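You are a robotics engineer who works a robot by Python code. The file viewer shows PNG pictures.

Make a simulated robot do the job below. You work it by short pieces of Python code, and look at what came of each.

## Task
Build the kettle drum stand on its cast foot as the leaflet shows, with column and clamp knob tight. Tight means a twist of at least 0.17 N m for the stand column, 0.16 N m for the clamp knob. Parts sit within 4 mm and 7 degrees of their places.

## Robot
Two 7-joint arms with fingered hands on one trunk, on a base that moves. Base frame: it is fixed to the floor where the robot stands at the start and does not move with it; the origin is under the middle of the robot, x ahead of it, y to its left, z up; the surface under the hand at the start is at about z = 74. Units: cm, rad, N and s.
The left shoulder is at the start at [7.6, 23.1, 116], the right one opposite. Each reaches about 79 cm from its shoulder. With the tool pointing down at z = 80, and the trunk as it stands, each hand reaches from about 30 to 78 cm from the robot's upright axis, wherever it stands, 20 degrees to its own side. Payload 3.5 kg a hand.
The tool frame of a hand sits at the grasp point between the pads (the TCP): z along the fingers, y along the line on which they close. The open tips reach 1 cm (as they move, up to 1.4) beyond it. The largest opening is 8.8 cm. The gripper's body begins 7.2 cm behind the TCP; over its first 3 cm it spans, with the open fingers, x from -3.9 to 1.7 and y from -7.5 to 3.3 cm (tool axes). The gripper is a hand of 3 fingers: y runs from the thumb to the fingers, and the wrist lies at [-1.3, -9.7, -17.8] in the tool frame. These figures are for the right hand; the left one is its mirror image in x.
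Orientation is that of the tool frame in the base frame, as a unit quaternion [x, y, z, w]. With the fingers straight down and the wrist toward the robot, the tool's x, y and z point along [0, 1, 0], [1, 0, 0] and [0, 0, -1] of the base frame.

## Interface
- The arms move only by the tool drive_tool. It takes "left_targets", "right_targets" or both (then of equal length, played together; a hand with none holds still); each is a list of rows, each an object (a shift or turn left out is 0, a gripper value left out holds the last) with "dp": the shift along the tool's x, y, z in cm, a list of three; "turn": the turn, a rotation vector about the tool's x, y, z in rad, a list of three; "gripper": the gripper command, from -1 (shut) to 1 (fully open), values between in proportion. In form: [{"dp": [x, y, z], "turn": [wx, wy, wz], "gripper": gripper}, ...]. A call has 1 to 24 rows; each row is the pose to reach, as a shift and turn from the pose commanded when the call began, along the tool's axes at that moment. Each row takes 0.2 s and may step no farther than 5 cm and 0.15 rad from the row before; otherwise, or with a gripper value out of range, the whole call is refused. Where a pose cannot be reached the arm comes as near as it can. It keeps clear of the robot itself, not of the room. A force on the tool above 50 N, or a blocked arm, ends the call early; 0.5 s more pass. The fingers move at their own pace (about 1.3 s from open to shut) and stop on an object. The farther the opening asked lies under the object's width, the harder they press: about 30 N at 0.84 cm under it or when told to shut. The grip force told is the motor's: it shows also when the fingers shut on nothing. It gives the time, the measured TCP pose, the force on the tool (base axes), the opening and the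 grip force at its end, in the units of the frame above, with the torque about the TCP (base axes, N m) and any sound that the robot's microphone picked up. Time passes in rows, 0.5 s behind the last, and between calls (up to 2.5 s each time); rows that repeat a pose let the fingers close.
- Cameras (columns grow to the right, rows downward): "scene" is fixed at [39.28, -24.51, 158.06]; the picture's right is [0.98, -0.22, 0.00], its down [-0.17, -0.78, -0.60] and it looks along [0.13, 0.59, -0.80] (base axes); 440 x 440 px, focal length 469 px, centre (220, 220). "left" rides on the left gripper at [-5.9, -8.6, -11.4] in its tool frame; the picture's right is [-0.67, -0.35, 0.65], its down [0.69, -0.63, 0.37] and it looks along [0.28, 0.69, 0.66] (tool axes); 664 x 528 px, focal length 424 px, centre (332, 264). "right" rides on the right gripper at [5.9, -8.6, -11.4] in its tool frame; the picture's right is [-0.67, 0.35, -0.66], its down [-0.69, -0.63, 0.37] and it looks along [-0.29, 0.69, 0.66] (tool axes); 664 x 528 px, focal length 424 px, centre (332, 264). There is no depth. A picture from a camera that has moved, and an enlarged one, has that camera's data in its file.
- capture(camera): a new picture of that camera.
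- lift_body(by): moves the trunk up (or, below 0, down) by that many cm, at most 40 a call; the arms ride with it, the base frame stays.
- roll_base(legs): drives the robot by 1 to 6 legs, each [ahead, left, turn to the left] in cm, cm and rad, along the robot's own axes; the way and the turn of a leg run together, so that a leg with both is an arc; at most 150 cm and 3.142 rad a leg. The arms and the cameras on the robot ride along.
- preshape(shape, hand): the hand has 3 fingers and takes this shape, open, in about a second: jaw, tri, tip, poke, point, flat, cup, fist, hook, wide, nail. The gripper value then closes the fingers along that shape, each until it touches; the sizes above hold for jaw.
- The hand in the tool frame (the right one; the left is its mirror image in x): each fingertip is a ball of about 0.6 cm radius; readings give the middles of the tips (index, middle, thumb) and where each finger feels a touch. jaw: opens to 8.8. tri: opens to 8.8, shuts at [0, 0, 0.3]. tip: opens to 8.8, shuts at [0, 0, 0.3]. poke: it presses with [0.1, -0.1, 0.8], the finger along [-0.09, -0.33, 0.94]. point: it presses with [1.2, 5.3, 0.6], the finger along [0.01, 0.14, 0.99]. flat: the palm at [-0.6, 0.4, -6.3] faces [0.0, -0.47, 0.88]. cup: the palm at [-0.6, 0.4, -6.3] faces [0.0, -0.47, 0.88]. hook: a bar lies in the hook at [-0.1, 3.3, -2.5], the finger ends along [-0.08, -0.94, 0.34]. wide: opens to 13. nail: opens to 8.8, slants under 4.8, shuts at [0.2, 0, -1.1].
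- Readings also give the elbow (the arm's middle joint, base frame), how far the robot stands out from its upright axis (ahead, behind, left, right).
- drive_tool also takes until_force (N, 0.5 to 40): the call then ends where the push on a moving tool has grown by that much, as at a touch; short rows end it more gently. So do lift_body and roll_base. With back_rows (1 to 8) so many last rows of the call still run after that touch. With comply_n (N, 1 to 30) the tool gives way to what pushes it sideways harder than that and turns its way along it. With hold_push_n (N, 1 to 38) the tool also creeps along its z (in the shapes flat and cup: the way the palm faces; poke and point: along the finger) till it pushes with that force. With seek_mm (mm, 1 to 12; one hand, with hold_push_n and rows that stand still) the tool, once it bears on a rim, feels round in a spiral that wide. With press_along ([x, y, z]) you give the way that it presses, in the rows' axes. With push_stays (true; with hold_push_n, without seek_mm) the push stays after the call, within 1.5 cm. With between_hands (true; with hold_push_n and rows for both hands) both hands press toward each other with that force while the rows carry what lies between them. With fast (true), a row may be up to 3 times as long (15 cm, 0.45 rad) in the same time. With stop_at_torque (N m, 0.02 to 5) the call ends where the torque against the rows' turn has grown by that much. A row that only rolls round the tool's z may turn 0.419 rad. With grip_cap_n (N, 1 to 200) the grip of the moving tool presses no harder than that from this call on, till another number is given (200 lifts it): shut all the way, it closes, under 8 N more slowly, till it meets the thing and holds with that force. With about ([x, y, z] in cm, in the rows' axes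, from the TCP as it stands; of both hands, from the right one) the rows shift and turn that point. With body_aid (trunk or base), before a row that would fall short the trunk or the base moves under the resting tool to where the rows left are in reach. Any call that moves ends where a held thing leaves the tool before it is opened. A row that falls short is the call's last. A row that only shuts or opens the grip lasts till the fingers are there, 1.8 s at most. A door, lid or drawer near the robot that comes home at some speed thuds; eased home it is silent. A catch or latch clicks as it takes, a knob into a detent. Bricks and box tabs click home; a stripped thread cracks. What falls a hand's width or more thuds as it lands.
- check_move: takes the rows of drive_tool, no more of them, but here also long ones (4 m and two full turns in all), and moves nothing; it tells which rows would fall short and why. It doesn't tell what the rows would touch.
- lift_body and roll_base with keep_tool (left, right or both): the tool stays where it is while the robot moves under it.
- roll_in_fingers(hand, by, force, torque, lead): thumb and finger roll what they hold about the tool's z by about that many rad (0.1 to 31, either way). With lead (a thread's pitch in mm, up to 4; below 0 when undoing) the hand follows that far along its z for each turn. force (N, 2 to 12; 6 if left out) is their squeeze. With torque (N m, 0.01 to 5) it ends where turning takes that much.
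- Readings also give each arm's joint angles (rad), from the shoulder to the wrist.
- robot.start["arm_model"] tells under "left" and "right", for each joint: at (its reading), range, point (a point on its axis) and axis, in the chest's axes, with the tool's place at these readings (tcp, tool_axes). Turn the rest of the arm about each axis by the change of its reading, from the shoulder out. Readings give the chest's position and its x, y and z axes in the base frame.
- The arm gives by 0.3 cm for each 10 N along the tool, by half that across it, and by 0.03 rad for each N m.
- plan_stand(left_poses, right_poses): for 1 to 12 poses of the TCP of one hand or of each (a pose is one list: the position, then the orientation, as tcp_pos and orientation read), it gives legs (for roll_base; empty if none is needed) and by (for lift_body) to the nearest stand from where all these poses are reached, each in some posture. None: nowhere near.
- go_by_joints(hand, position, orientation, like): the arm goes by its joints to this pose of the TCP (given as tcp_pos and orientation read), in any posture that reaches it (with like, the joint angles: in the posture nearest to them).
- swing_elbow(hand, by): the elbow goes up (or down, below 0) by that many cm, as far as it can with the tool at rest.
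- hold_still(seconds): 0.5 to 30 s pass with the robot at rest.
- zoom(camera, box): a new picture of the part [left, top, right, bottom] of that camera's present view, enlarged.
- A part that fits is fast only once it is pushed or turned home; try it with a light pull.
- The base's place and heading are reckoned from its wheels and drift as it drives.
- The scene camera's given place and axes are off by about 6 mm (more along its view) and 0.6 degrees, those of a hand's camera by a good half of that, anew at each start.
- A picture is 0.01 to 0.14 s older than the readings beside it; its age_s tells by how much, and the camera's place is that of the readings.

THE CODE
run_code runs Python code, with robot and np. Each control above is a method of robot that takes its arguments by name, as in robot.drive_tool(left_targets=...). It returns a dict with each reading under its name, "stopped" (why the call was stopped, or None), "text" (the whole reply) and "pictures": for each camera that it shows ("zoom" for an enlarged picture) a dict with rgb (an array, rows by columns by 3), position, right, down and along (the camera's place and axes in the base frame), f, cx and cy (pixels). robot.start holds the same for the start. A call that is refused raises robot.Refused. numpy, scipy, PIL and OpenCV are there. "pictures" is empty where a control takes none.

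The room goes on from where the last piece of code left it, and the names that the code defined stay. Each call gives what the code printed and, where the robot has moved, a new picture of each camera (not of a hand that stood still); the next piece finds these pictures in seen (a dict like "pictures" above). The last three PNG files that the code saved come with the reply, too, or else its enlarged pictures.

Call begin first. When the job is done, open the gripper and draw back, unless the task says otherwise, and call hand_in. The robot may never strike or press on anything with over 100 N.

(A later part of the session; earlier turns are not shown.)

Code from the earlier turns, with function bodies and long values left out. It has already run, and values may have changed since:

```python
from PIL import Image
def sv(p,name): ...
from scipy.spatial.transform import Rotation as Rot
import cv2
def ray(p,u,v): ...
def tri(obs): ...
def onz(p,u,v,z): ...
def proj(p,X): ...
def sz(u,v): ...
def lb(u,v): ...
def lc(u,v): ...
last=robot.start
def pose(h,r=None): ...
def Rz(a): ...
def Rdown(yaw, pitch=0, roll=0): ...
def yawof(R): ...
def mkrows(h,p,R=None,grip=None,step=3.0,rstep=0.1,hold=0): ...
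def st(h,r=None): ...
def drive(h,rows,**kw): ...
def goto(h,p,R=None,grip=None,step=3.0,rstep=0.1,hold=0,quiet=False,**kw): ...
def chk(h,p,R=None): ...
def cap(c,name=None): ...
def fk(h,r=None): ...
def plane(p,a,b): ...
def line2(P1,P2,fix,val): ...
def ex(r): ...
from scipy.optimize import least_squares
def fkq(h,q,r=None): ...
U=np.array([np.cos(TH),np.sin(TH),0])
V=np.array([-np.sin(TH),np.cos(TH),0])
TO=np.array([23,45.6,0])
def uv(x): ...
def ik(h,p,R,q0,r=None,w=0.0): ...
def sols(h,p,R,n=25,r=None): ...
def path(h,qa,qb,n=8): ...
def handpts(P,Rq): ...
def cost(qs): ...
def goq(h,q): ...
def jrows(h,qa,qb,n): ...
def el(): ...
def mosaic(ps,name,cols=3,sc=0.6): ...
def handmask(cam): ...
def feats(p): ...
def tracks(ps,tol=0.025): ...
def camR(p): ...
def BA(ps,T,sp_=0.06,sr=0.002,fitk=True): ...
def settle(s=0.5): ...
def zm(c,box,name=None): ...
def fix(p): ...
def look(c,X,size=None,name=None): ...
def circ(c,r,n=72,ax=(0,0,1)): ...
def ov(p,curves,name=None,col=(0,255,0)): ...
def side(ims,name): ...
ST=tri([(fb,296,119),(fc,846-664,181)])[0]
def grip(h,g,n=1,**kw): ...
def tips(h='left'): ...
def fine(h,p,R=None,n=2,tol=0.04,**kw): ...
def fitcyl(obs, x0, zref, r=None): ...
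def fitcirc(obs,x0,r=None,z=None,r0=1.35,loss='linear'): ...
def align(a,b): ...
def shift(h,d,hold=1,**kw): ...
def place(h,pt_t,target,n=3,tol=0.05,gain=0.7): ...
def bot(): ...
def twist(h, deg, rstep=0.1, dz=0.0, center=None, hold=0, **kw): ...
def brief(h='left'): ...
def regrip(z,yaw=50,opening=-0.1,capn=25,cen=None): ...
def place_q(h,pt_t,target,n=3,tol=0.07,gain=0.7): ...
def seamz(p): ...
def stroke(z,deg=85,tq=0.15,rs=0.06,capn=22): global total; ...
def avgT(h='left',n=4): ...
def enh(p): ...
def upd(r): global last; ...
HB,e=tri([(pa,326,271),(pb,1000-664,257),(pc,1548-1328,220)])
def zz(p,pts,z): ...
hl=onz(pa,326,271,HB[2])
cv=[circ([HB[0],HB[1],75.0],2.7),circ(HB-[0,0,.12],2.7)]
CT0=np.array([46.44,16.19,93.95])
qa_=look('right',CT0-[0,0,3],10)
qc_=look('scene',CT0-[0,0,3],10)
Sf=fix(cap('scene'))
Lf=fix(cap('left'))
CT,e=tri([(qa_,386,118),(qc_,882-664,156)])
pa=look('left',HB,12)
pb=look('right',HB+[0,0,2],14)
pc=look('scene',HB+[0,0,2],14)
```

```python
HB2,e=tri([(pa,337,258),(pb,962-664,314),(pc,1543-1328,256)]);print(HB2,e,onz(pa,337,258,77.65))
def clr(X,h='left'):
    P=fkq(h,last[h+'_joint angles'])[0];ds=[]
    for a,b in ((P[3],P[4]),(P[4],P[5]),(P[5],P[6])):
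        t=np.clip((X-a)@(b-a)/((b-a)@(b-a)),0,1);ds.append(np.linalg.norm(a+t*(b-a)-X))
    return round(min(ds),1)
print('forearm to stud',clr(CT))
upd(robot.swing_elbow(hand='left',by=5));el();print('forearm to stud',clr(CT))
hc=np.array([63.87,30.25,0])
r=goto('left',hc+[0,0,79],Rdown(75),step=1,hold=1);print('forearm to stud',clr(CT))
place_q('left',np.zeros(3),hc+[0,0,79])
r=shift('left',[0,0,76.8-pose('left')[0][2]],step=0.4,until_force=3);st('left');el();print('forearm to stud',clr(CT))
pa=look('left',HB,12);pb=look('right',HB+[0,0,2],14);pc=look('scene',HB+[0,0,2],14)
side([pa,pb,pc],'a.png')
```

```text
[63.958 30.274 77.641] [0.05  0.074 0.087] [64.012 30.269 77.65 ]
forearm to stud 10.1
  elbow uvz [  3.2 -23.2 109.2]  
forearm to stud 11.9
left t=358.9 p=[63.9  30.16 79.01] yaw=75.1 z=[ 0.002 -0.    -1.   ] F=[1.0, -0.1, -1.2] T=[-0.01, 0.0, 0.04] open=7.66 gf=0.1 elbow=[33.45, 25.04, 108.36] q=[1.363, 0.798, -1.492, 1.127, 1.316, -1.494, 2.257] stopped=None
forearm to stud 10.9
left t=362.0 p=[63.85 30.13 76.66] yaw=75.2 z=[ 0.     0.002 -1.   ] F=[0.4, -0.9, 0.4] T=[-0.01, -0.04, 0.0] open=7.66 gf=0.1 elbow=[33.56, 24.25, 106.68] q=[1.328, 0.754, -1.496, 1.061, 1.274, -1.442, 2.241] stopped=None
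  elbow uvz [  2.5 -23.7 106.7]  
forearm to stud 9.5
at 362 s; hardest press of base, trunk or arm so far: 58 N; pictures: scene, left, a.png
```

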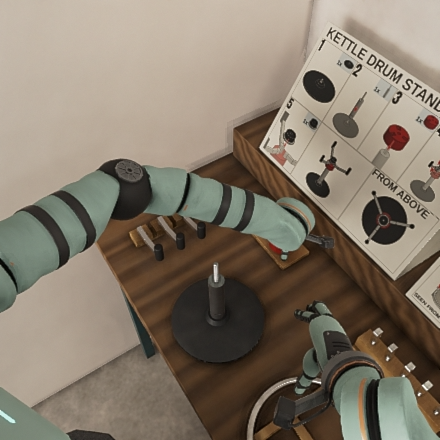

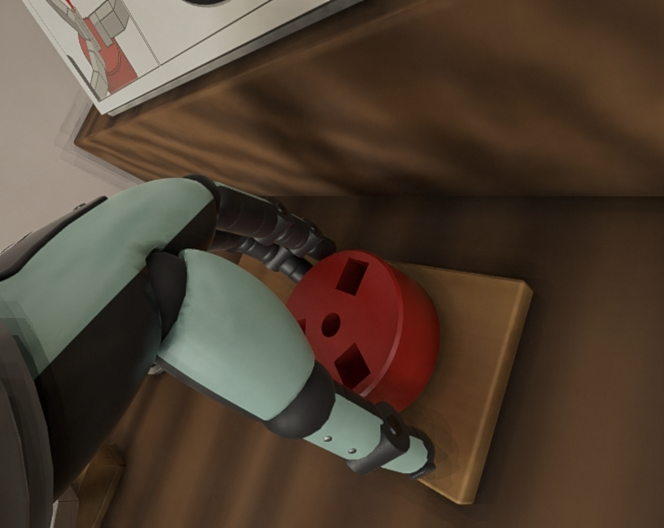

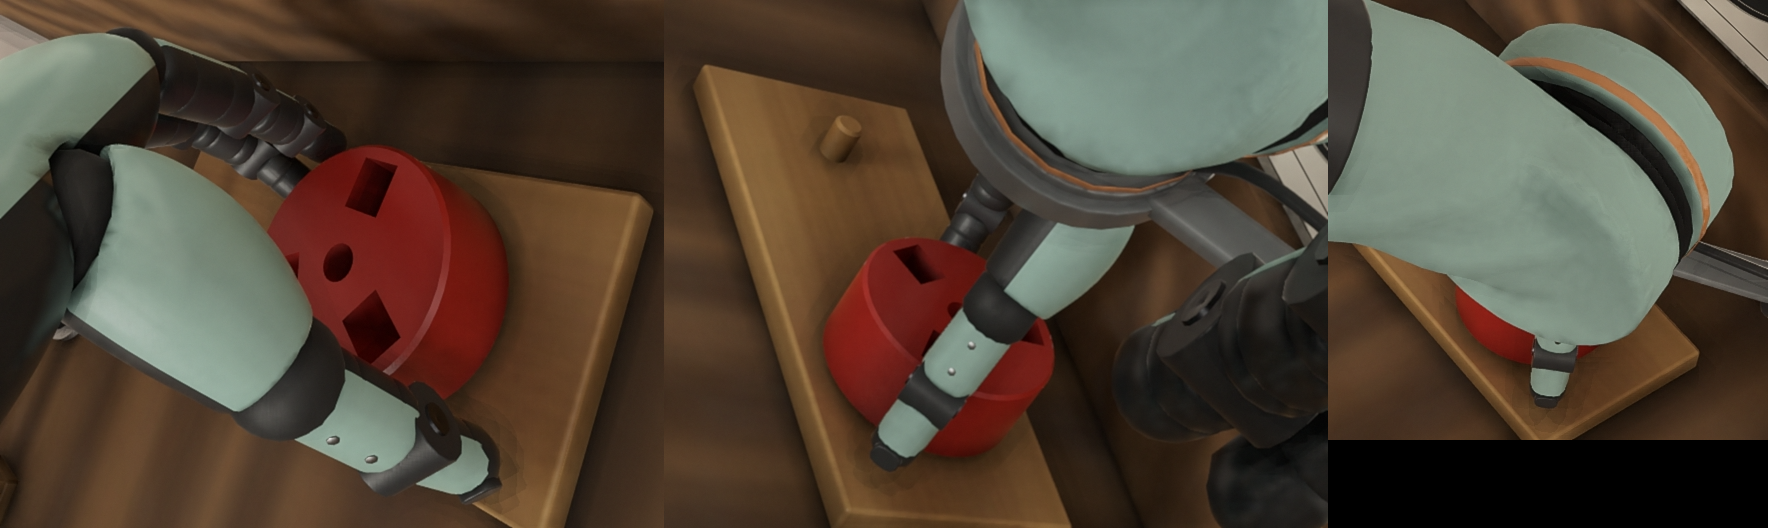

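```python
shift('left',[0.07,0.09,0.1]);brief()
grip('left',-1,grip_cap_n=6);brief();tips()
grip('left',-1,3,grip_cap_n=16);brief();tips()
r=shift('left',[0,0,1.0],step=0.25,hold=2,until_force=6);brief()
if not r['stopped']:
    r=shift('left',[0,0,4.0],step=0.7,hold=3);brief();tips()
p1=pose('left')[0]
pa=look('left',p1,10);pb=look('right',p1,14)
side([pa,pb],'a.png')
```

```text
p=[64.   30.29 76.79] yaw=75.2 F=[-0.9, -0.8, -0.9] T=[0.01, 0.0, -0.02] op=7.66 gf=0.1    []
  p=[64.   30.29 76.84] yaw=75.2 F=[-0.17, 0.09, 0.02] T=[0.05, 0.01, -0.02] op=5.13 gf=6.3    []
  tips [[-0.82, 3.25, 0.3], [0.79, 3.27, 0.33], [-0.02, -3.11, 0.22]] open 5.13 gf 6.3 [('left_touch', [[-0.68, 2.86, 0.29], [0.72, 2.92, 0.32], [0.07, -2.79, 0.12]])]
  p=[64.   30.29 76.84] yaw=75.2 F=[0.12, -0.19, 0.02] T=[0.0, -0.01, 0.02] op=4.93 gf=15.7    []
  tips [[-0.84, 3.19, 0.28], [0.84, 3.28, 0.31], [-0.02, -3.11, 0.22]] open 4.93 gf 15.7 [('left_touch', [[-0.67, 2.83, 0.3], [0.7, 2.87, 0.35], [-0.02, -2.9, 0.16]])]
  p=[63.79 30.31 78.05] yaw=75.2 F=[0.09, 0.44, -0.54] T=[0.01, 0.01, 0.0] op=4.82 gf=16.0    []
  p=[63.98 30.32 81.72] yaw=75.2 F=[-0.1, -0.25, -0.55] T=[-0.01, -0.01, -0.02] op=4.81 gf=16.5    []
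  tips [[-0.64, 3.15, 0.31], [0.84, 3.28, 0.31], [-0.02, -3.11, 0.22]] open 4.81 gf 16.5 [('left_touch', [[-0.6, 2.95, 0.31], [0.75, 2.92, 0.33], [0.07, -2.85, 0.22]])]
at 369 s; hardest press of base, trunk or arm so far: 58 N; pictures: scene, left, a.png
```

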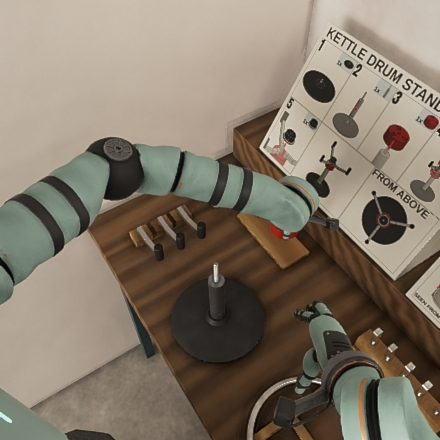

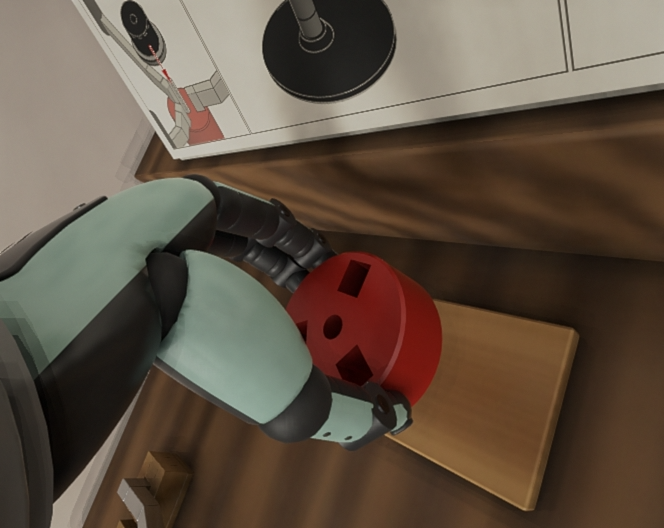

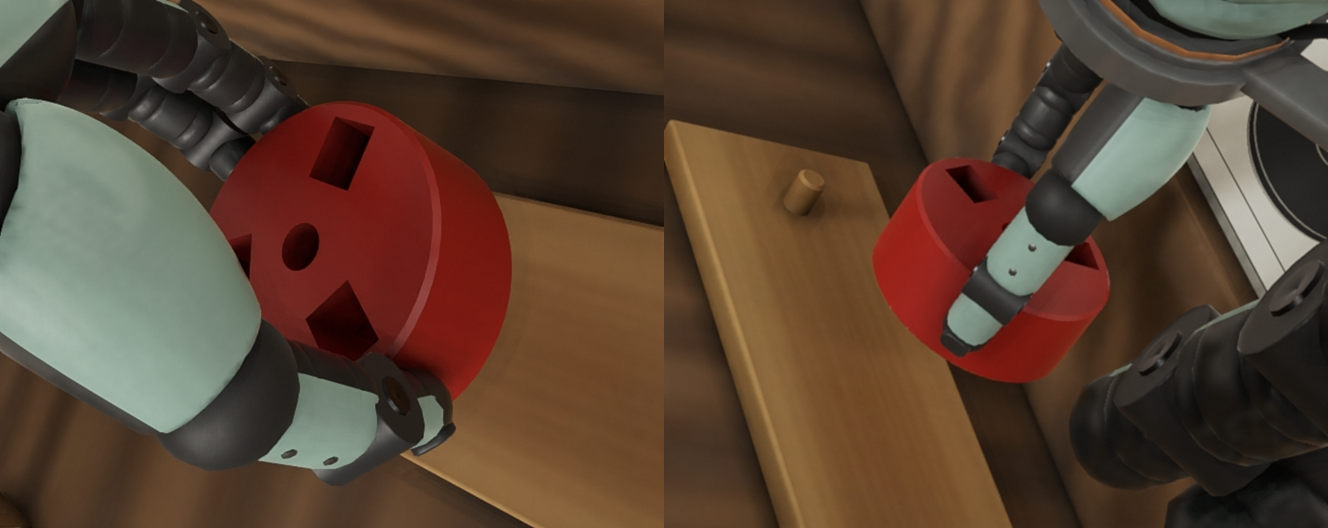

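```python
r=goto('left',[62,29,99],Rdown(50),step=2);print(clr(CT))
r=goto('left',[46.44,16.18,99],Rdown(0),step=2);el()
fine('left',np.array([46.44,16.18,97.0]),Rdown(0),step=1,n=1);settle()
p1=pose('left')[0]
pa=look('left',p1+[0,0,-0.5],10);pb=look('right',p1+[0,0,-2],10);pc=look('scene',p1+[0,0,-2],10)
side([pa,pb,pc],'a.png')
```

```text
left t=371.0 p=[61.9  29.19 99.09] yaw=50.1 z=[-0.001 -0.004 -1.   ] F=[-0.1, 0.9, -1.2] T=[-0.01, -0.01, 0.0] open=4.81 gf=15.9 elbow=[26.66, 30.42, 119.21] q=[1.593, 1.189, -1.349, 1.576, 1.55, -1.571, 1.819] stopped=None
23.0
left t=373.7 p=[46.61 16.35 99.06] yaw=0.2 z=[ 0.003  0.    -1.   ] F=[0.3, -0.5, -0.9] T=[-0.01, 0.0, 0.0] open=4.77 gf=16.4 elbow=[12.86, 33.12, 121.15] q=[1.401, 1.665, -1.19, 2.375, 1.524, -1.101, 1.19] stopped=None
  elbow uvz [-13.9  -8.2 121.2]  
left t=374.7 p=[46.23 15.87 96.94] yaw=-0.2 z=[ 0.003 -0.003 -1.   ] F=[0.4, 0.8, -1.3] T=[-0.01, 0.0, 0.0] open=4.81 gf=16.5 elbow=[12.9, 33.24, 120.36] q=[1.351, 1.648, -1.208, 2.391, 1.433, -1.072, 1.218] stopped=None
at 375 s; hardest press of base, trunk or arm so far: 58 N; pictures: scene, left, a.png
```

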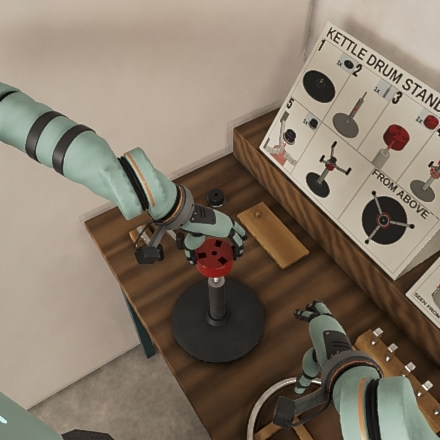

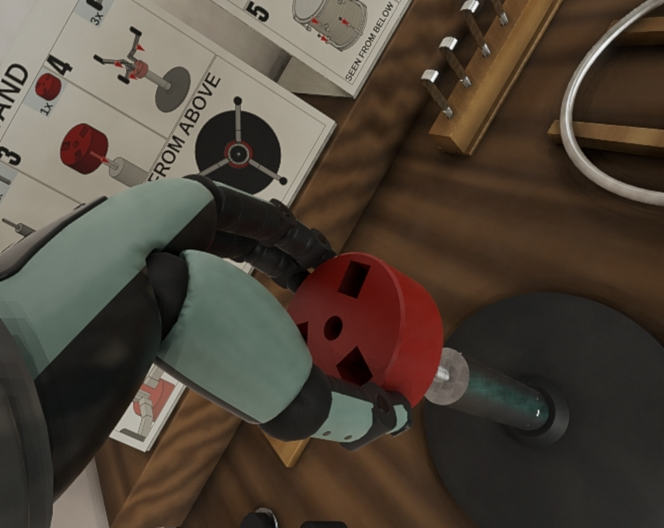

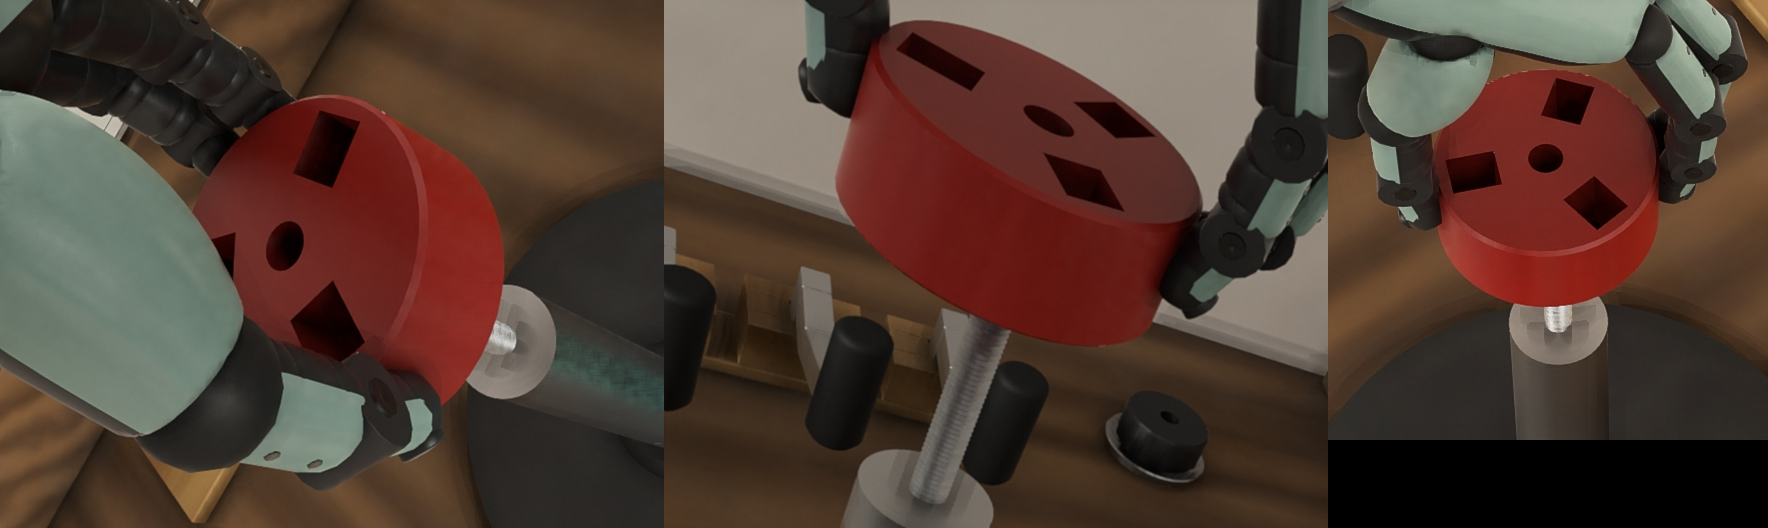

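```python
def hubpts(x,s=1.0):
    Rm=Rot.from_rotvec([x[3],x[4],0]).as_matrix()@Rz(x[5]);P=[np.zeros(3)]
    for k in range(3):
        for a,b in ((-1,-1),(1,-1),(1,1),(-1,1)):
            P.append(Rz(120*k)@np.array([1.88+0.63*a,0.53*b,0])*s)
    return np.array(P)@Rm.T+x[:3],Rm
def fithub(obs,x0,level=False):
    x=np.r_[x0,1.0]
    for it in range(4):
        P,_=hubpts(x,x[6]);idx=[int(np.argmin([np.linalg.norm(proj(p,X)-[u,v]) for X in P])) for p,u,v in obs]
        def f(x):
            P,_=hubpts(x,x[6]);return np.r_[np.concatenate([proj(p,P[i])-[u,v] for (p,u,v),i in zip(obs,idx)]),(1000 if level else 0)*x[3:5]]
        s=least_squares(f,x);x=s.x
    print('hub',x,'rms px',np.sqrt(np.mean(s.fun**2)).round(2),'idx',idx);return x
oR=[(pb,u-664,v) for u,v in [(1048,120),(897,51),(912,33),(984,70),(970,91),(1044,153),(1100,172),(1124,211),(1068,193),(1074,102),(1116,102),(1156,137),(1112,137)]]
oS=[(pc,u-1328,v) for u,v in [(1545,158),(1446,159),(1495,151),(1502,184),(1453,194),(1553,78),(1594,87),(1583,124),(1541,116),(1563,200),(1595,176),(1629,205),(1596,230)]]
oL=[(pa,u,v) for u,v in [(285,245),(322,110),(359,121),(333,187),(294,174),(333,282),(290,320),(364,331)]]
x0=np.r_[p1+[0,0,0.8],0,0,-60]
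xa=fithub(oR+oS,x0);xb=fithub(oL+oS,xa[:6]);xc=fithub(oR+oS+oL,xa[:6])
print('stud base',tri([(pb,930-664,494),(pc,1558-1328,322),(pa,505,340)]),tri([(pb,930-664,494),(pc,1558-1328,322)]))
cv=[circ([46.46,16.18,89.1],1.4),circ([46.46,16.18,89.1],.4),circ([46.45,16.18,92.5],.4),circ(xc[:3]-hubpts(xc)[1][:,2]*2.6,2.9)]
side([ov(pa,cv),ov(pb,cv),ov(pc,cv)],'a.png');print(p1)
```

```text
hub [ 46.251  15.821  97.96   -0.015   0.002 -59.992   1.006] rms px 1.16 idx [0, 11, 10, 9, 12, 1, 4, 3, 2, 8, 7, 6, 5, 0, 10, 9, 12, 11, 7, 6, 5, 8, 1, 4, 3, 2]
hub [ 46.256  15.873  97.83    0.002   0.026 -59.181   1.007] rms px 1.77 idx [0, 3, 2, 1, 4, 12, 9, 11, 0, 10, 9, 12, 11, 7, 6, 5, 8, 1, 4, 3, 2]
hub [ 46.235  15.836  97.928  -0.004   0.004 -59.951   1.002] rms px 2.08 idx [0, 11, 10, 9, 12, 1, 4, 3, 2, 8, 7, 6, 5, 0, 10, 9, 12, 11, 7, 6, 5, 8, 1, 4, 3, 2, 0, 3, 2, 1, 4, 12, 9, 11]
stud base (array([46.475, 16.167, 89.099]), array([0.093, 0.011, 0.082])) (array([46.505, 16.126, 89.182]), array([0.048, 0.048]))
[46.24 15.86 96.96]
at 375 s; hardest press of base, trunk or arm so far: 58 N; pictures: a.png
```

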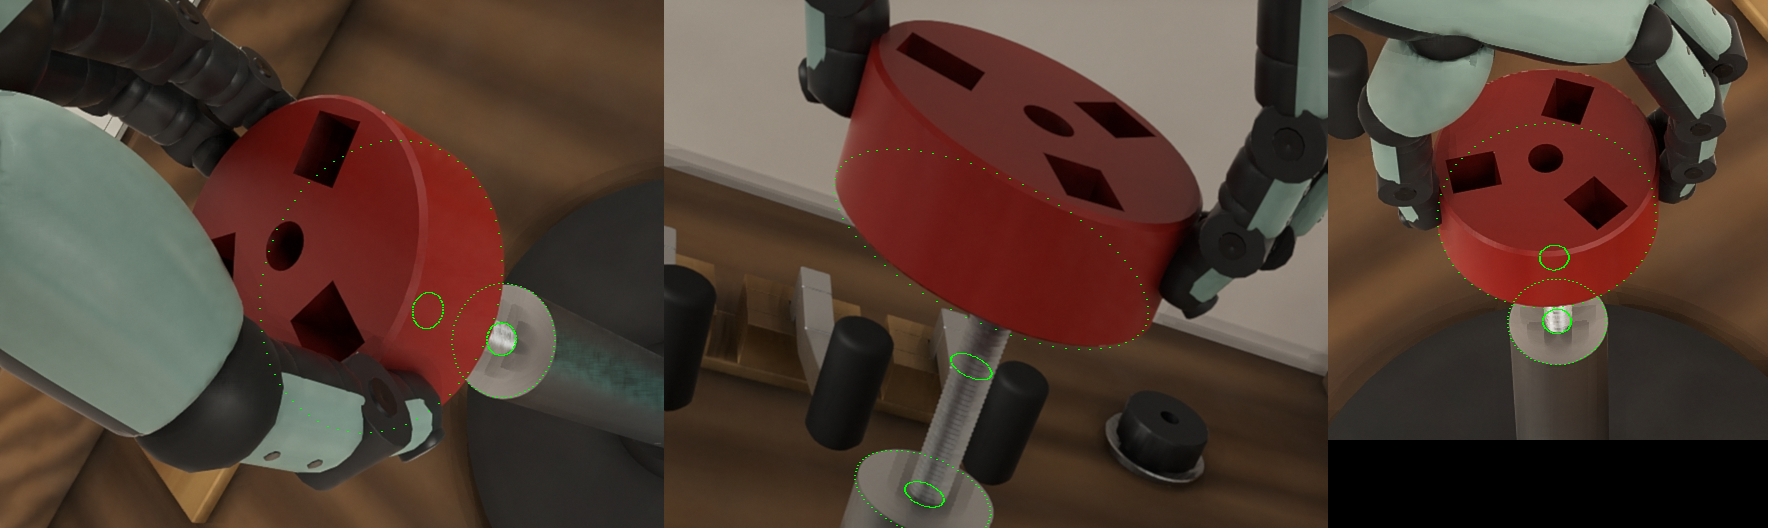

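```python
p0,Ra=pose('left');h_t=Ra.T@(np.array([46.24,15.83,95.33])-p0)
shift('left',[0.15,0.25,-0.6],step=0.2);brief()
place('left',h_t,[46.46,16.17,94.6],n=4,tol=0.06,gain=0.6)
r=shift('left',[0,0,-1.2],step=0.1,hold=0,until_force=3);brief()
settle();brief();p0,Ra=pose('left');print('hub bottom',p0+Ra@h_t)
pa=look('left',p0+[0,0,-0.5],10);pb=look('right',p0+[0,0,-2],10);pc=look('scene',p0+[0,0,-2],10)
side([pa,pb,pc],'a.png')
```

```text
p=[46.38 16.28 96.55] yaw=-0.2 F=[0.5, 0.3, -1.0] T=[0.01, 0.01, 0.01] op=4.81 gf=16.3    []
  point at [46.51 16.12 94.54]
  p=[46.34 16.24 95.01] yaw=-0.2 F=[-0.2, 0.8, -1.0] T=[-0.01, 0.03, 0.01] op=4.81 gf=15.7    []
  p=[46.34 16.24 95.01] yaw=-0.2 F=[0.59, 0.33, -0.66] T=[-0.01, 0.02, 0.0] op=4.82 gf=15.8    []
hub bottom [46.34 16.21 93.38]
at 382 s; hardest press of base, trunk or arm so far: 58 N; pictures: scene, left, a.png
```

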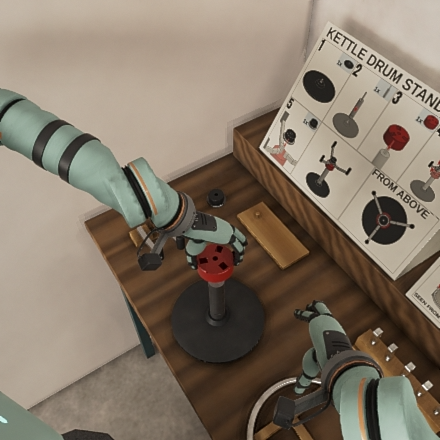

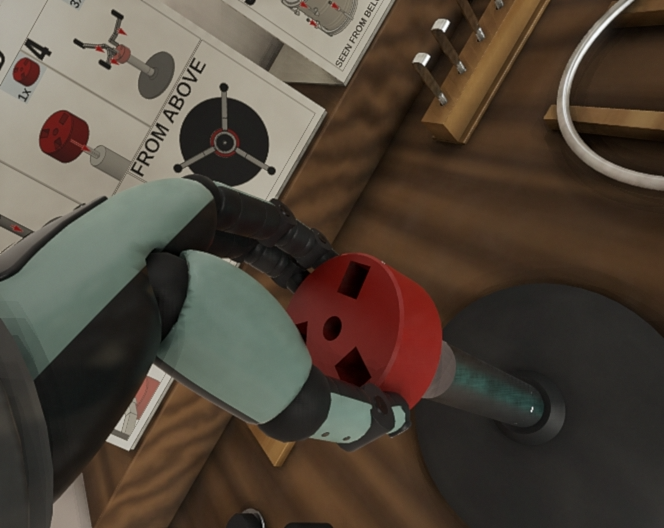

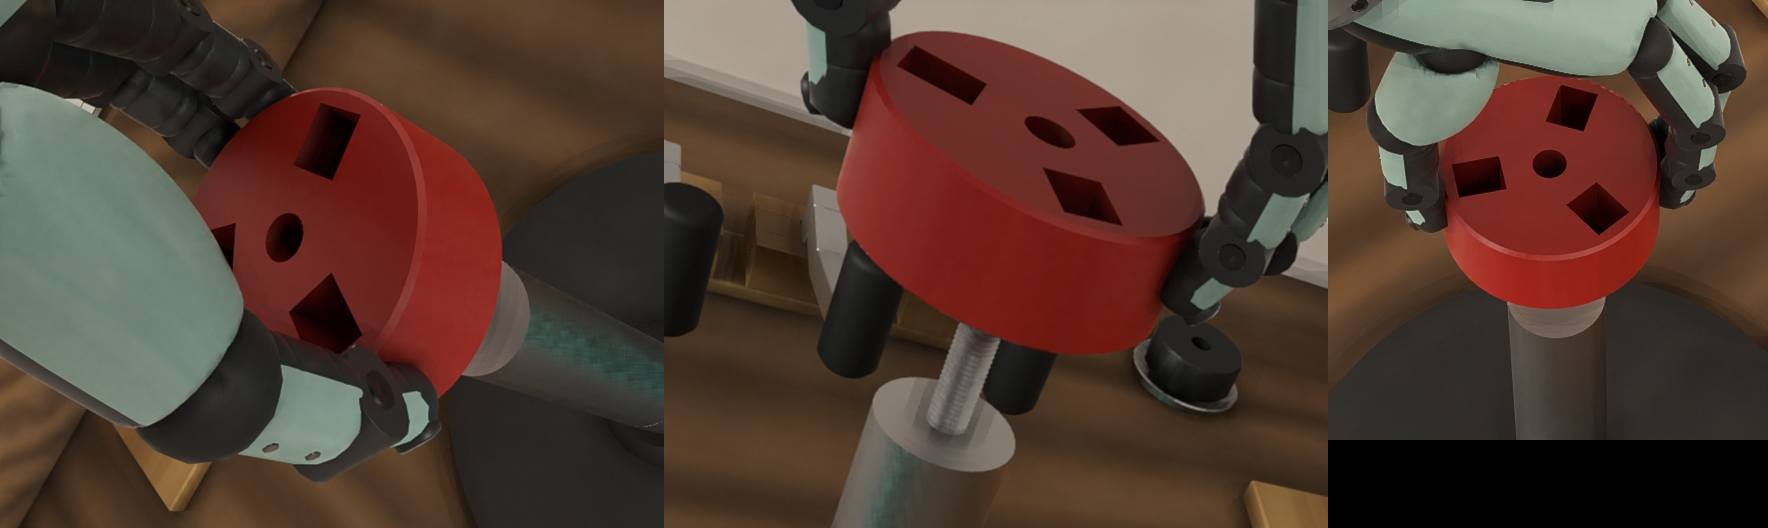

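```python
shift('left',[0.05,0,0])
for i in range(4):
    zb=(pose('left')[0]+pose('left')[1]@h_t)[2]
    r=shift('left',[0,0,88.8-zb],step=0.2,hold=0,until_force=4);brief()
    settle();brief();p0,Ra=pose('left');zb=(p0+Ra@h_t)[2];print('hub bottom',p0+Ra@h_t)
    F=np.array(last['left_mean force'])
    if zb<89.3 or F[2]>3: break
    shift('left',[0.03*F[0],0.03*F[1],0])
pa=look('left',p0+[0,0,-0.5],10);pb=look('right',p0+[0,0,-1],10);pc=look('scene',p0+[0,0,-1],10)
side([pa,pb,pc],'a.png')
```

```text
p=[46.46 16.24 90.83] yaw=-0.2 F=[0.4, 0.1, 0.3] T=[0.02, 0.0, -0.02] op=5.04 gf=15.9 stopped in row 23 (left hand): the force on the tool changed by as much as was asked; the commanded pose now lies on the row's line, as far along as the tool got   []
  p=[46.46 16.24 90.83] yaw=-0.2 F=[0.2, 0.44, 0.88] T=[0.02, -0.02, 0.01] op=5.04 gf=15.9    []
hub bottom [46.46 16.21 89.2 ]
at 389 s; hardest press of base, trunk or arm so far: 58 N; pictures: scene, left, a.png
```

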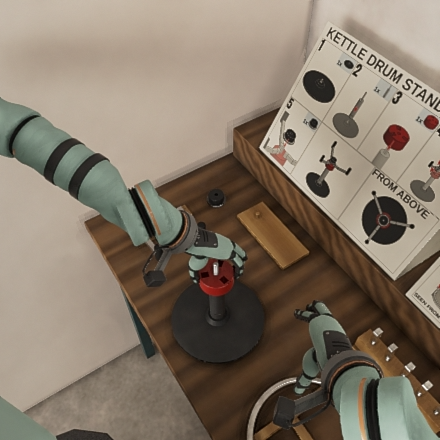

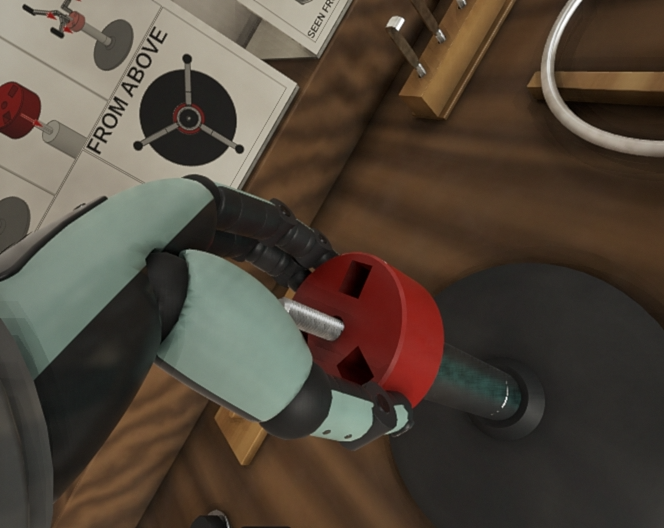

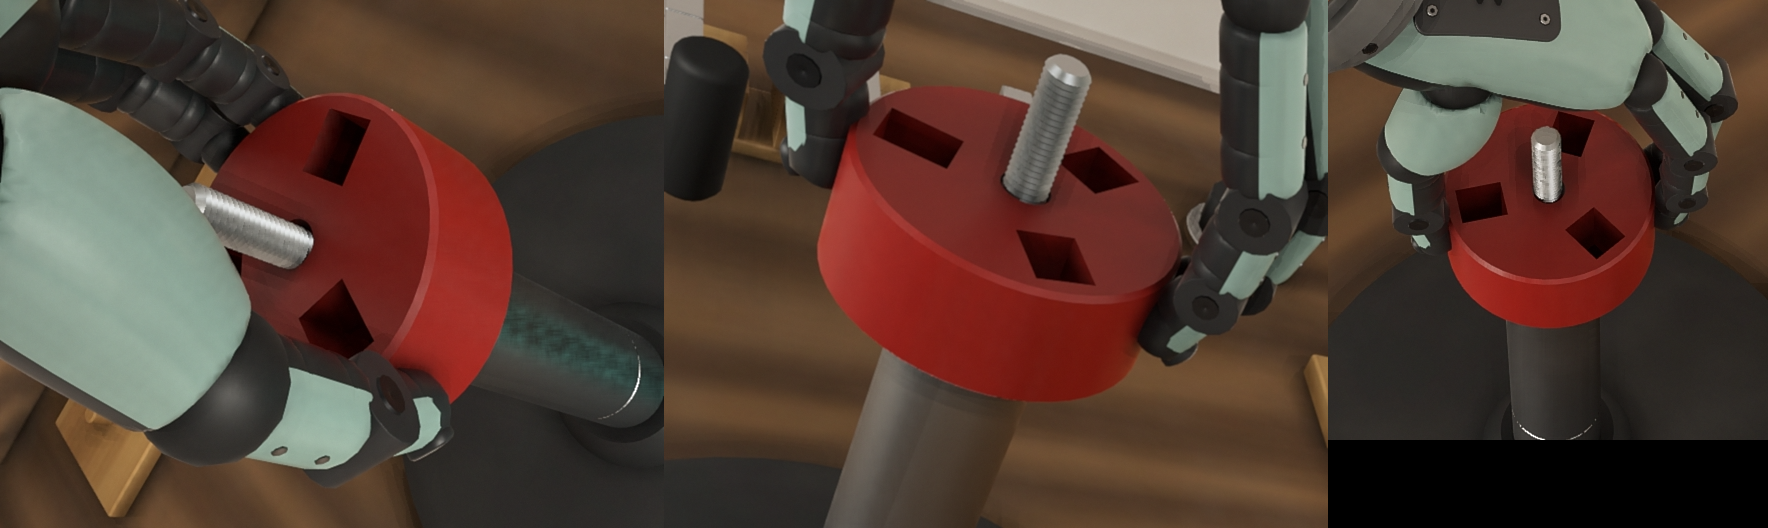

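```python
r=shift('left',[0,0,-0.5],step=0.05,hold=0,until_force=6);brief();settle();brief()
shift('left',[0,0,0.1],hold=2);brief()
r=twist('left',8,rstep=0.03,stop_at_torque=0.08,hold=2);brief()
r=twist('left',-8,rstep=0.03,stop_at_torque=0.08,hold=2);brief()
grip('left',0.75);brief()
r=shift('left',[0,0,8],step=1.0);brief()
r=goto('left',[44,30,100],Rdown(20),step=2);el();settle()
HT=np.array([46.46,16.18,91.7])
pb=look('right',HT,9);pc=look('scene',HT,9)
side([pb,pc],'a.png')
```

```text
p=[46.49 16.25 90.81] yaw=-0.5 F=[-1.3, 0.8, 0.4] T=[0.0, 0.0, -0.01] op=4.9 gf=16.1 stopped in row 7 (left hand): the force on the tool changed by as much as was asked; the commanded pose now lies on the row's line, as far along as the tool got   []
  p=[46.45 16.22 90.8 ] yaw=-0.2 F=[-0.5, 1.28, 1.36] T=[0.02, -0.04, 0.04] op=4.88 gf=15.5    []
  p=[46.49 16.2  90.83] yaw=-0.4 F=[0.0, 0.24, -0.34] T=[0.0, 0.02, 0.01] op=4.86 gf=15.2    []
  p=[46.43 16.2  90.85] yaw=-8.4 F=[-0.11, 0.79, -0.67] T=[-0.02, -0.01, -0.02] op=4.86 gf=15.7    []
  p=[46.42 16.22 90.84] yaw=-0.4 F=[-0.41, 0.18, -1.06] T=[0.02, 0.0, -0.03] op=4.87 gf=15.9    []
  p=[46.42 16.22 90.87] yaw=-0.4 F=[0.07, 0.06, -0.59] T=[0.0, 0.02, 0.0] op=8.06 gf=0.1    []
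  p=[46.39 16.01 98.84] yaw=-0.4 F=[-0.3, -0.1, 0.4] T=[-0.01, -0.04, 0.02] op=8.03 gf=0.0    []
left t=400.1 p=[44.02 30.19 99.93] yaw=20.1 z=[ 0.002 -0.004 -1.   ] F=[0.0, -0.4, -0.4] T=[-0.02, -0.04, -0.02] open=8.02 gf=0.1 elbow=[6.16, 31.7, 123.64] q=[1.288, 1.89, -1.197, 2.166, 1.592, -0.984, 1.072] stopped=None
  elbow uvz [-20.6  -7.2 123.6]
at 401 s; hardest press of base, trunk or arm so far: 58 N; pictures: scene, left, a.png
```

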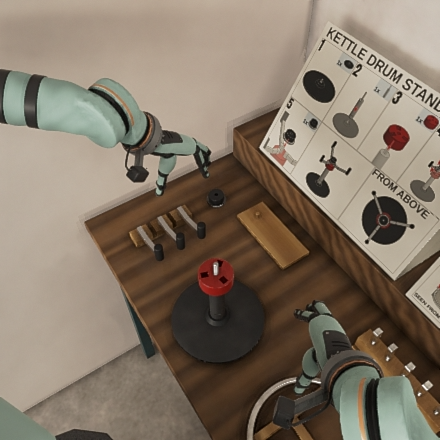

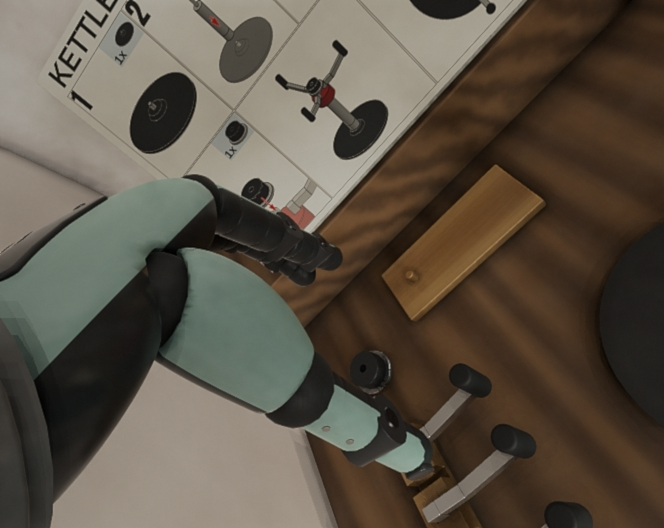

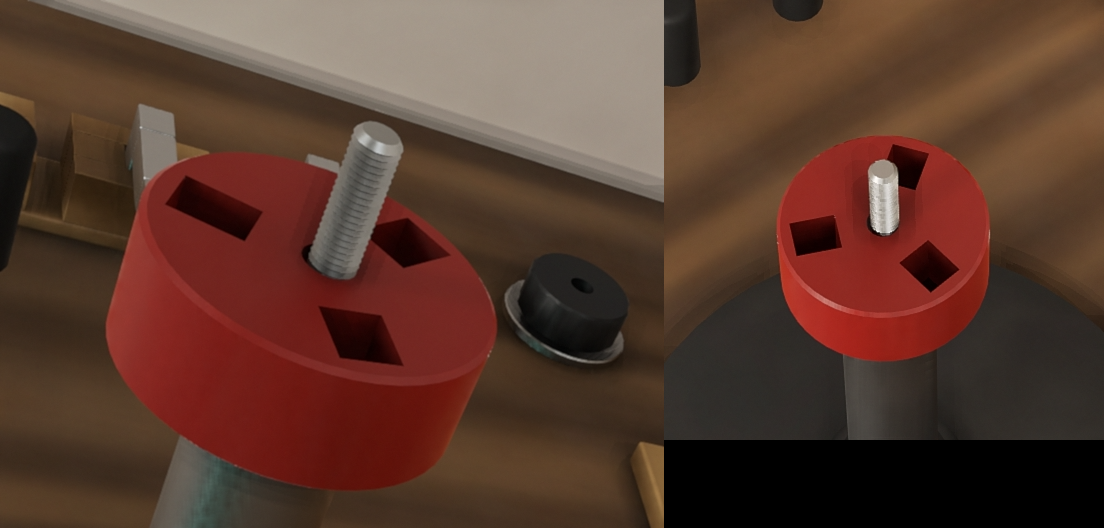

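```python
oR=[(pb,u,v) for u,v in [(165,203),(186,176),(263,212),(245,240),(319,306),(381,316),(404,366),(339,357),(408,218),(449,257),(402,268)]]
oS=[(pc,u-664,v) for u,v in [(789,223),(835,215),(842,247),(796,255),(892,144),(929,153),(918,189),(900,263),(929,240),(959,269),(929,292)]]
xh=fithub(oR+oS,np.r_[HT,0,0,-60])
grip('left',-0.3)
r=goto('left',[40,38,93],Rdown(50),step=2);el();settle()
AC=np.array([41.5,37,78])
a1=look('left',AC,22,'a.png');a2=look('scene',AC,18);a3=look('right',AC,16)
side([a2,a3],'b.png')
```

```text
hub [ 46.41   16.075  91.785  -0.005   0.003 -60.568   1.007] rms px 0.76 idx [11, 10, 9, 12, 1, 4, 3, 2, 7, 6, 5, 10, 9, 12, 11, 7, 6, 5, 1, 4, 3, 2]
left t=403.9 p=[40.14 38.05 93.2 ] yaw=49.9 z=[ 0.001  0.002 -1.   ] F=[-0.6, 0.6, -0.2] T=[0.02, 0.0, 0.01] open=3.16 gf=0.0 elbow=[5.94, 31.92, 122.25] q=[1.124, 1.883, -1.286, 2.103, 1.262, -1.063, 1.681] stopped=None
  elbow uvz [-20.8  -6.9 122.2]
at 404 s; hardest press of base, trunk or arm so far: 58 N; pictures: scene, left, a.png, b.png
```

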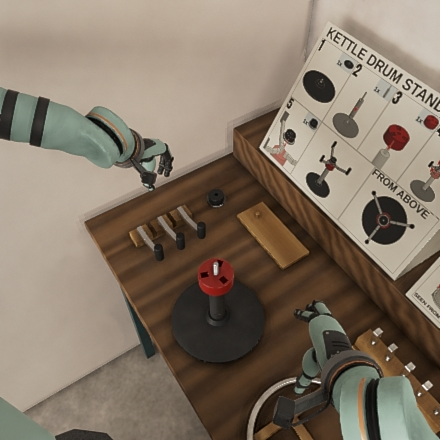

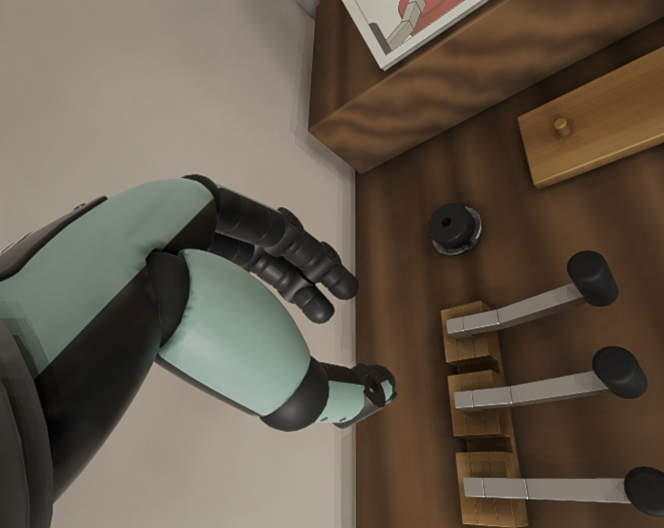

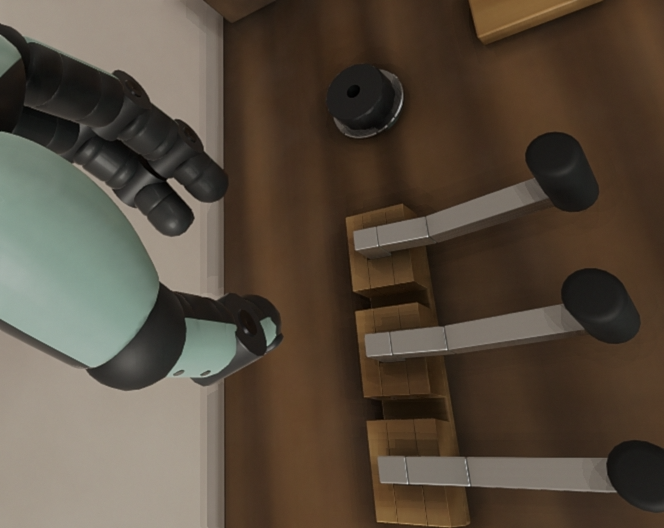

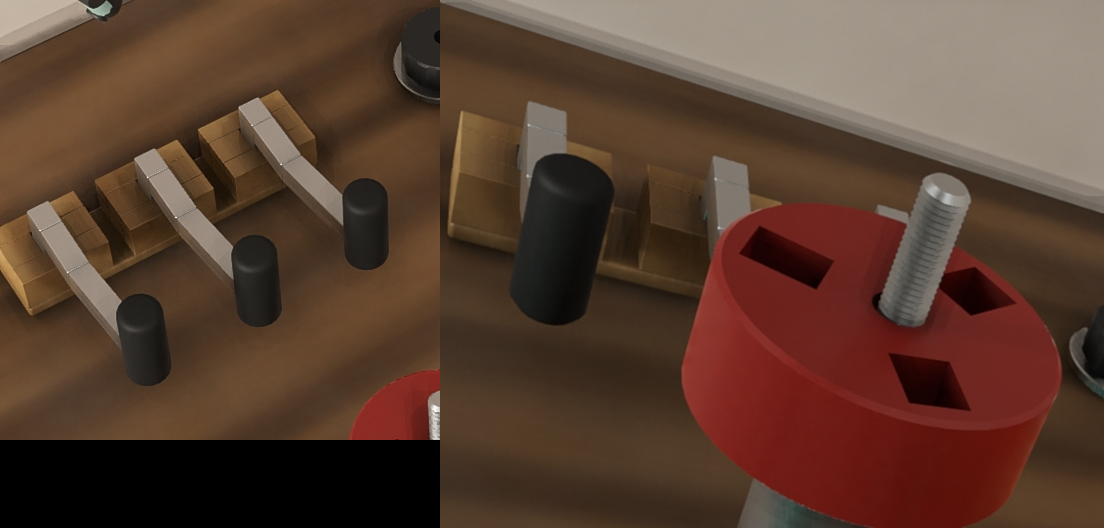

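```python
b1=look('left',[41.5,39.5,77.5],11,'a.png');b2=look('scene',[41,38.5,78],13)
Image.fromarray(cv2.resize(np.asarray(b2['rgb']).astype('uint8'),None,fx=2,fy=2,interpolation=cv2.INTER_CUBIC)).save('b.png')
```

```text
at 404 s; hardest press of base, trunk or arm so far: 58 N; pictures: a.png, b.png
```

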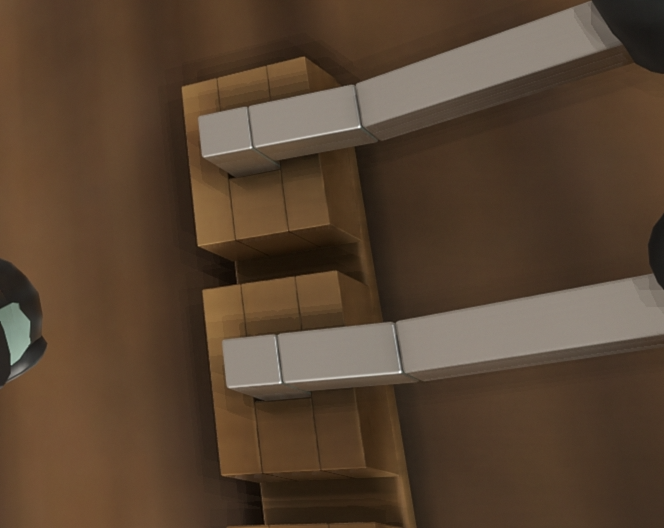

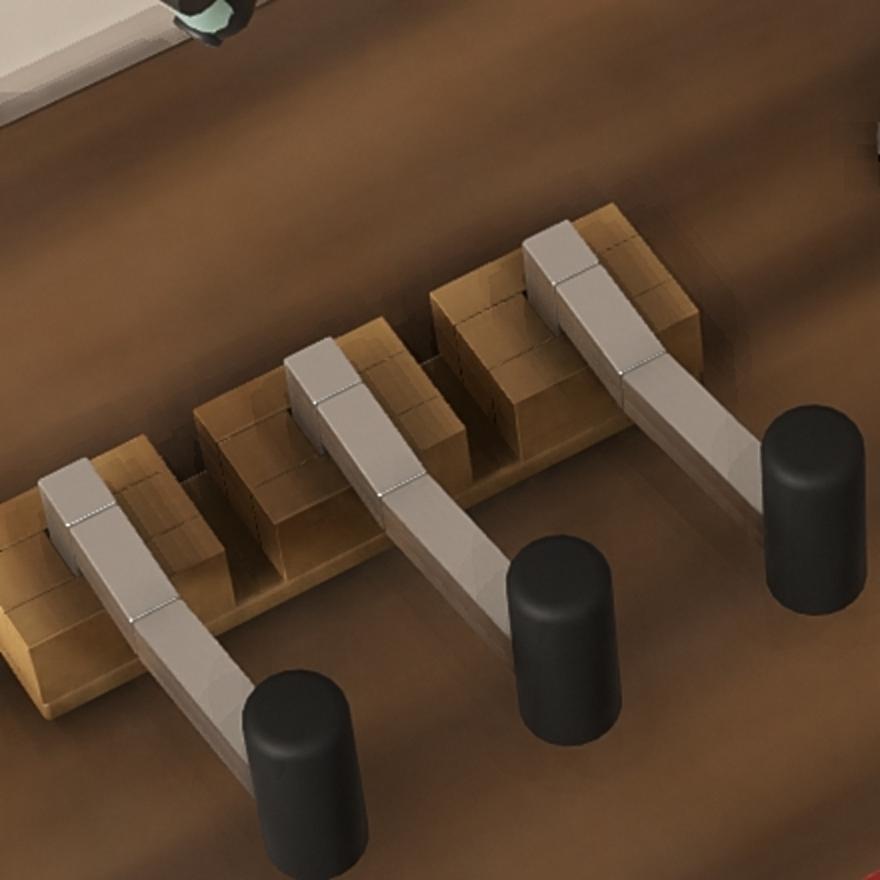

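```python
def t2(l,s,pl=b1,ps=b2): 
    x,e=tri([(pl,*l),(ps,s[0]/2,s[1]/2)]);return x,e[0]
A1={'r_n':((202,156),(523,243)),'r_f':((199,115),(568,220)),'s1n':((252,148),(555,286)),'s1f':((248,106),(599,264)),'s2n':((361,126),(622,374)),'s2f':((356,84),(666,351)),'blk':((182,87),(613,203)),'blk2':((198,246),(430,294)),'hole':((230,178),(523,293))}
A2={'r_n':((226,387),(284,360)),'r_f':((223,339),(330,336)),'s1n':((281,383),(315,404)),'s1f':((277,334),(362,381)),'s2n':((402,374),(380,496)),'s2f':((395,321),(426,473))}
for A in (A1,A2):
    for k,(l,s) in A.items():
        x,e=t2(l,s);print(k,x,uv(x),round(e,3))
for l,s in [((552,159),(812,438)),((594,298),(558,570)),((640,472),(296,705))]:
    x,e=t2(l,s,a1);print('post',x,uv(x),round(e,3))
for l,s in [((380,483),(38,482)),((379,457),(86,458)),((470,486),(131,621)),((468,457),(179,597))]:
    x,e=t2(l,s,a1);print('arm3',x,uv(x),round(e,3))
for l,s in [((535,204),(765,518))]:
    x,e=t2(l,s,a1);print('barend',x,uv(x),round(e,3))
```

```text
r_n [43.214 42.736 77.935] [17.948 -9.73  77.935] 0.021
r_f [44.109 42.957 78.086] [18.864 -9.835 78.086] 0.024
s1n [43.607 41.635 77.864] [ 17.932 -10.9    77.864] 0.037
s1f [44.495 41.877 77.978] [ 18.849 -10.982  77.978] 0.021
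s2n [44.447 39.345 77.833] [ 17.921 -13.339  77.833] 0.035
s2f [45.311 39.576 77.961] [ 18.812 -13.423  77.961] 0.04
blk [45.121 44.649 76.307] [20.402 -8.602 76.307] 0.037
blk2 [41.382 43.215 76.38 ] [16.398 -8.643 76.38 ] 0.031
hole [43.078 42.759 76.462] [17.829 -9.661 76.462] 0.035
r_n [38.507 40.923 78.073] [12.904 -9.789 78.073] 0.022
r_f [39.413 41.099 78.296] [13.815 -9.94  78.296] 0.012
s1n [38.906 39.797 78.056] [ 12.886 -10.983  78.056] 0.027
s1f [39.817 40.046 78.151] [ 13.826 -11.068  78.151] 0.022
s2n [39.727 37.547 77.942] [ 12.871 -13.378  77.942] 0.039
s2f [40.639 37.844 77.976] [ 13.829 -13.418  77.976] 0.008
post [46.955 33.688 82.197] [ 18.3   -19.515  82.197] 0.153
post [42.291 31.806 82.49 ] [ 13.273 -19.653  82.49 ] 0.09
post [37.719 30.235 82.338] [  8.441 -19.532  82.338] 0.003
arm3 [33.829 39.113 78.172] [ 7.888 -9.855 78.172] 0.022
arm3 [34.759 39.296 78.355] [  8.824 -10.007  78.355] 0.002
arm3 [35.068 35.796 78.008] [  7.894 -13.395  78.008] 0.015
arm3 [36.001 35.995 78.159] [  8.838 -13.534  78.159] 0.023
barend [46.261 35.04  78.471] [ 18.121 -18.006  78.471] 0.071
at 404 s; hardest press of base, trunk or arm so far: 58 N; pictures: none, as the robot has not moved
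```

```python
def B_(u,v,z): return TO+u*U+v*V+np.array([0,0,z])
grip('left',-0.35)
g1=B_(18.38,-12.6,77.75);print(g1)
chk('left',g1,Rdown(20.4))
r=goto('left',g1+[0,0,8],Rdown(20.4),step=1.5);el()
r=goto('left',g1+[0,0,2.5],Rdown(20.4),step=0.8,hold=1,until_force=3);el()
place('left',np.zeros(3),g1+[0,0,2.3],gain=0.6);settle();tips()
pa=look('left',g1,10);pc=look('scene',g1+[0,0,1],12)
p0,Ra=pose('left')
cv=[[B_(u,v,77.95) for v in np.arange(-13.4,-9.8,0.05)] for u in (17.92,18.85)]
side([ov(pa,cv),ov(pc,cv)],'a.png')
```

```text
[44.619 40.197 77.75 ]
every row is in reach
left fingertips at the last pose, as now bent (base frame): [[46.5, 40.2, 77.3], [46.0, 41.6, 77.3], [42.5, 39.4, 77.5]]
left t=407.0 p=[44.47 40.23 85.74] yaw=20.5 z=[ 0.002 -0.004 -1.   ] F=[0.1, 1.0, 0.6] T=[0.0, -0.01, 0.04] open=3.01 gf=0.0 elbow=[10.12, 33.55, 118.72] q=[1.145, 1.696, -1.484, 1.756, 1.375, -0.492, 0.773] stopped=None
  elbow uvz [-16.3  -6.8 118.7]  
left t=409.7 p=[44.45 39.97 80.12] yaw=20.8 z=[-0.006  0.002 -1.   ] F=[-1.1, -0.2, -0.2] T=[0.02, 0.0, -0.01] open=3.01 gf=0.0 elbow=[12.29, 34.0, 115.44] q=[1.026, 1.588, -1.468, 1.677, 1.147, -0.415, 0.916] stopped=None
  elbow uvz [-14.1  -7.1 115.4]  
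  point at [44.63 40.11 80.11]
  tips [[-0.68, 1.91, 0.28], [0.83, 2.11, 0.38], [0.03, -2.05, 0.22]] open 3.01 gf 0.1 []
at 412 s; hardest press of base, trunk or arm so far: 58 N; pictures: scene, left, a.png
```

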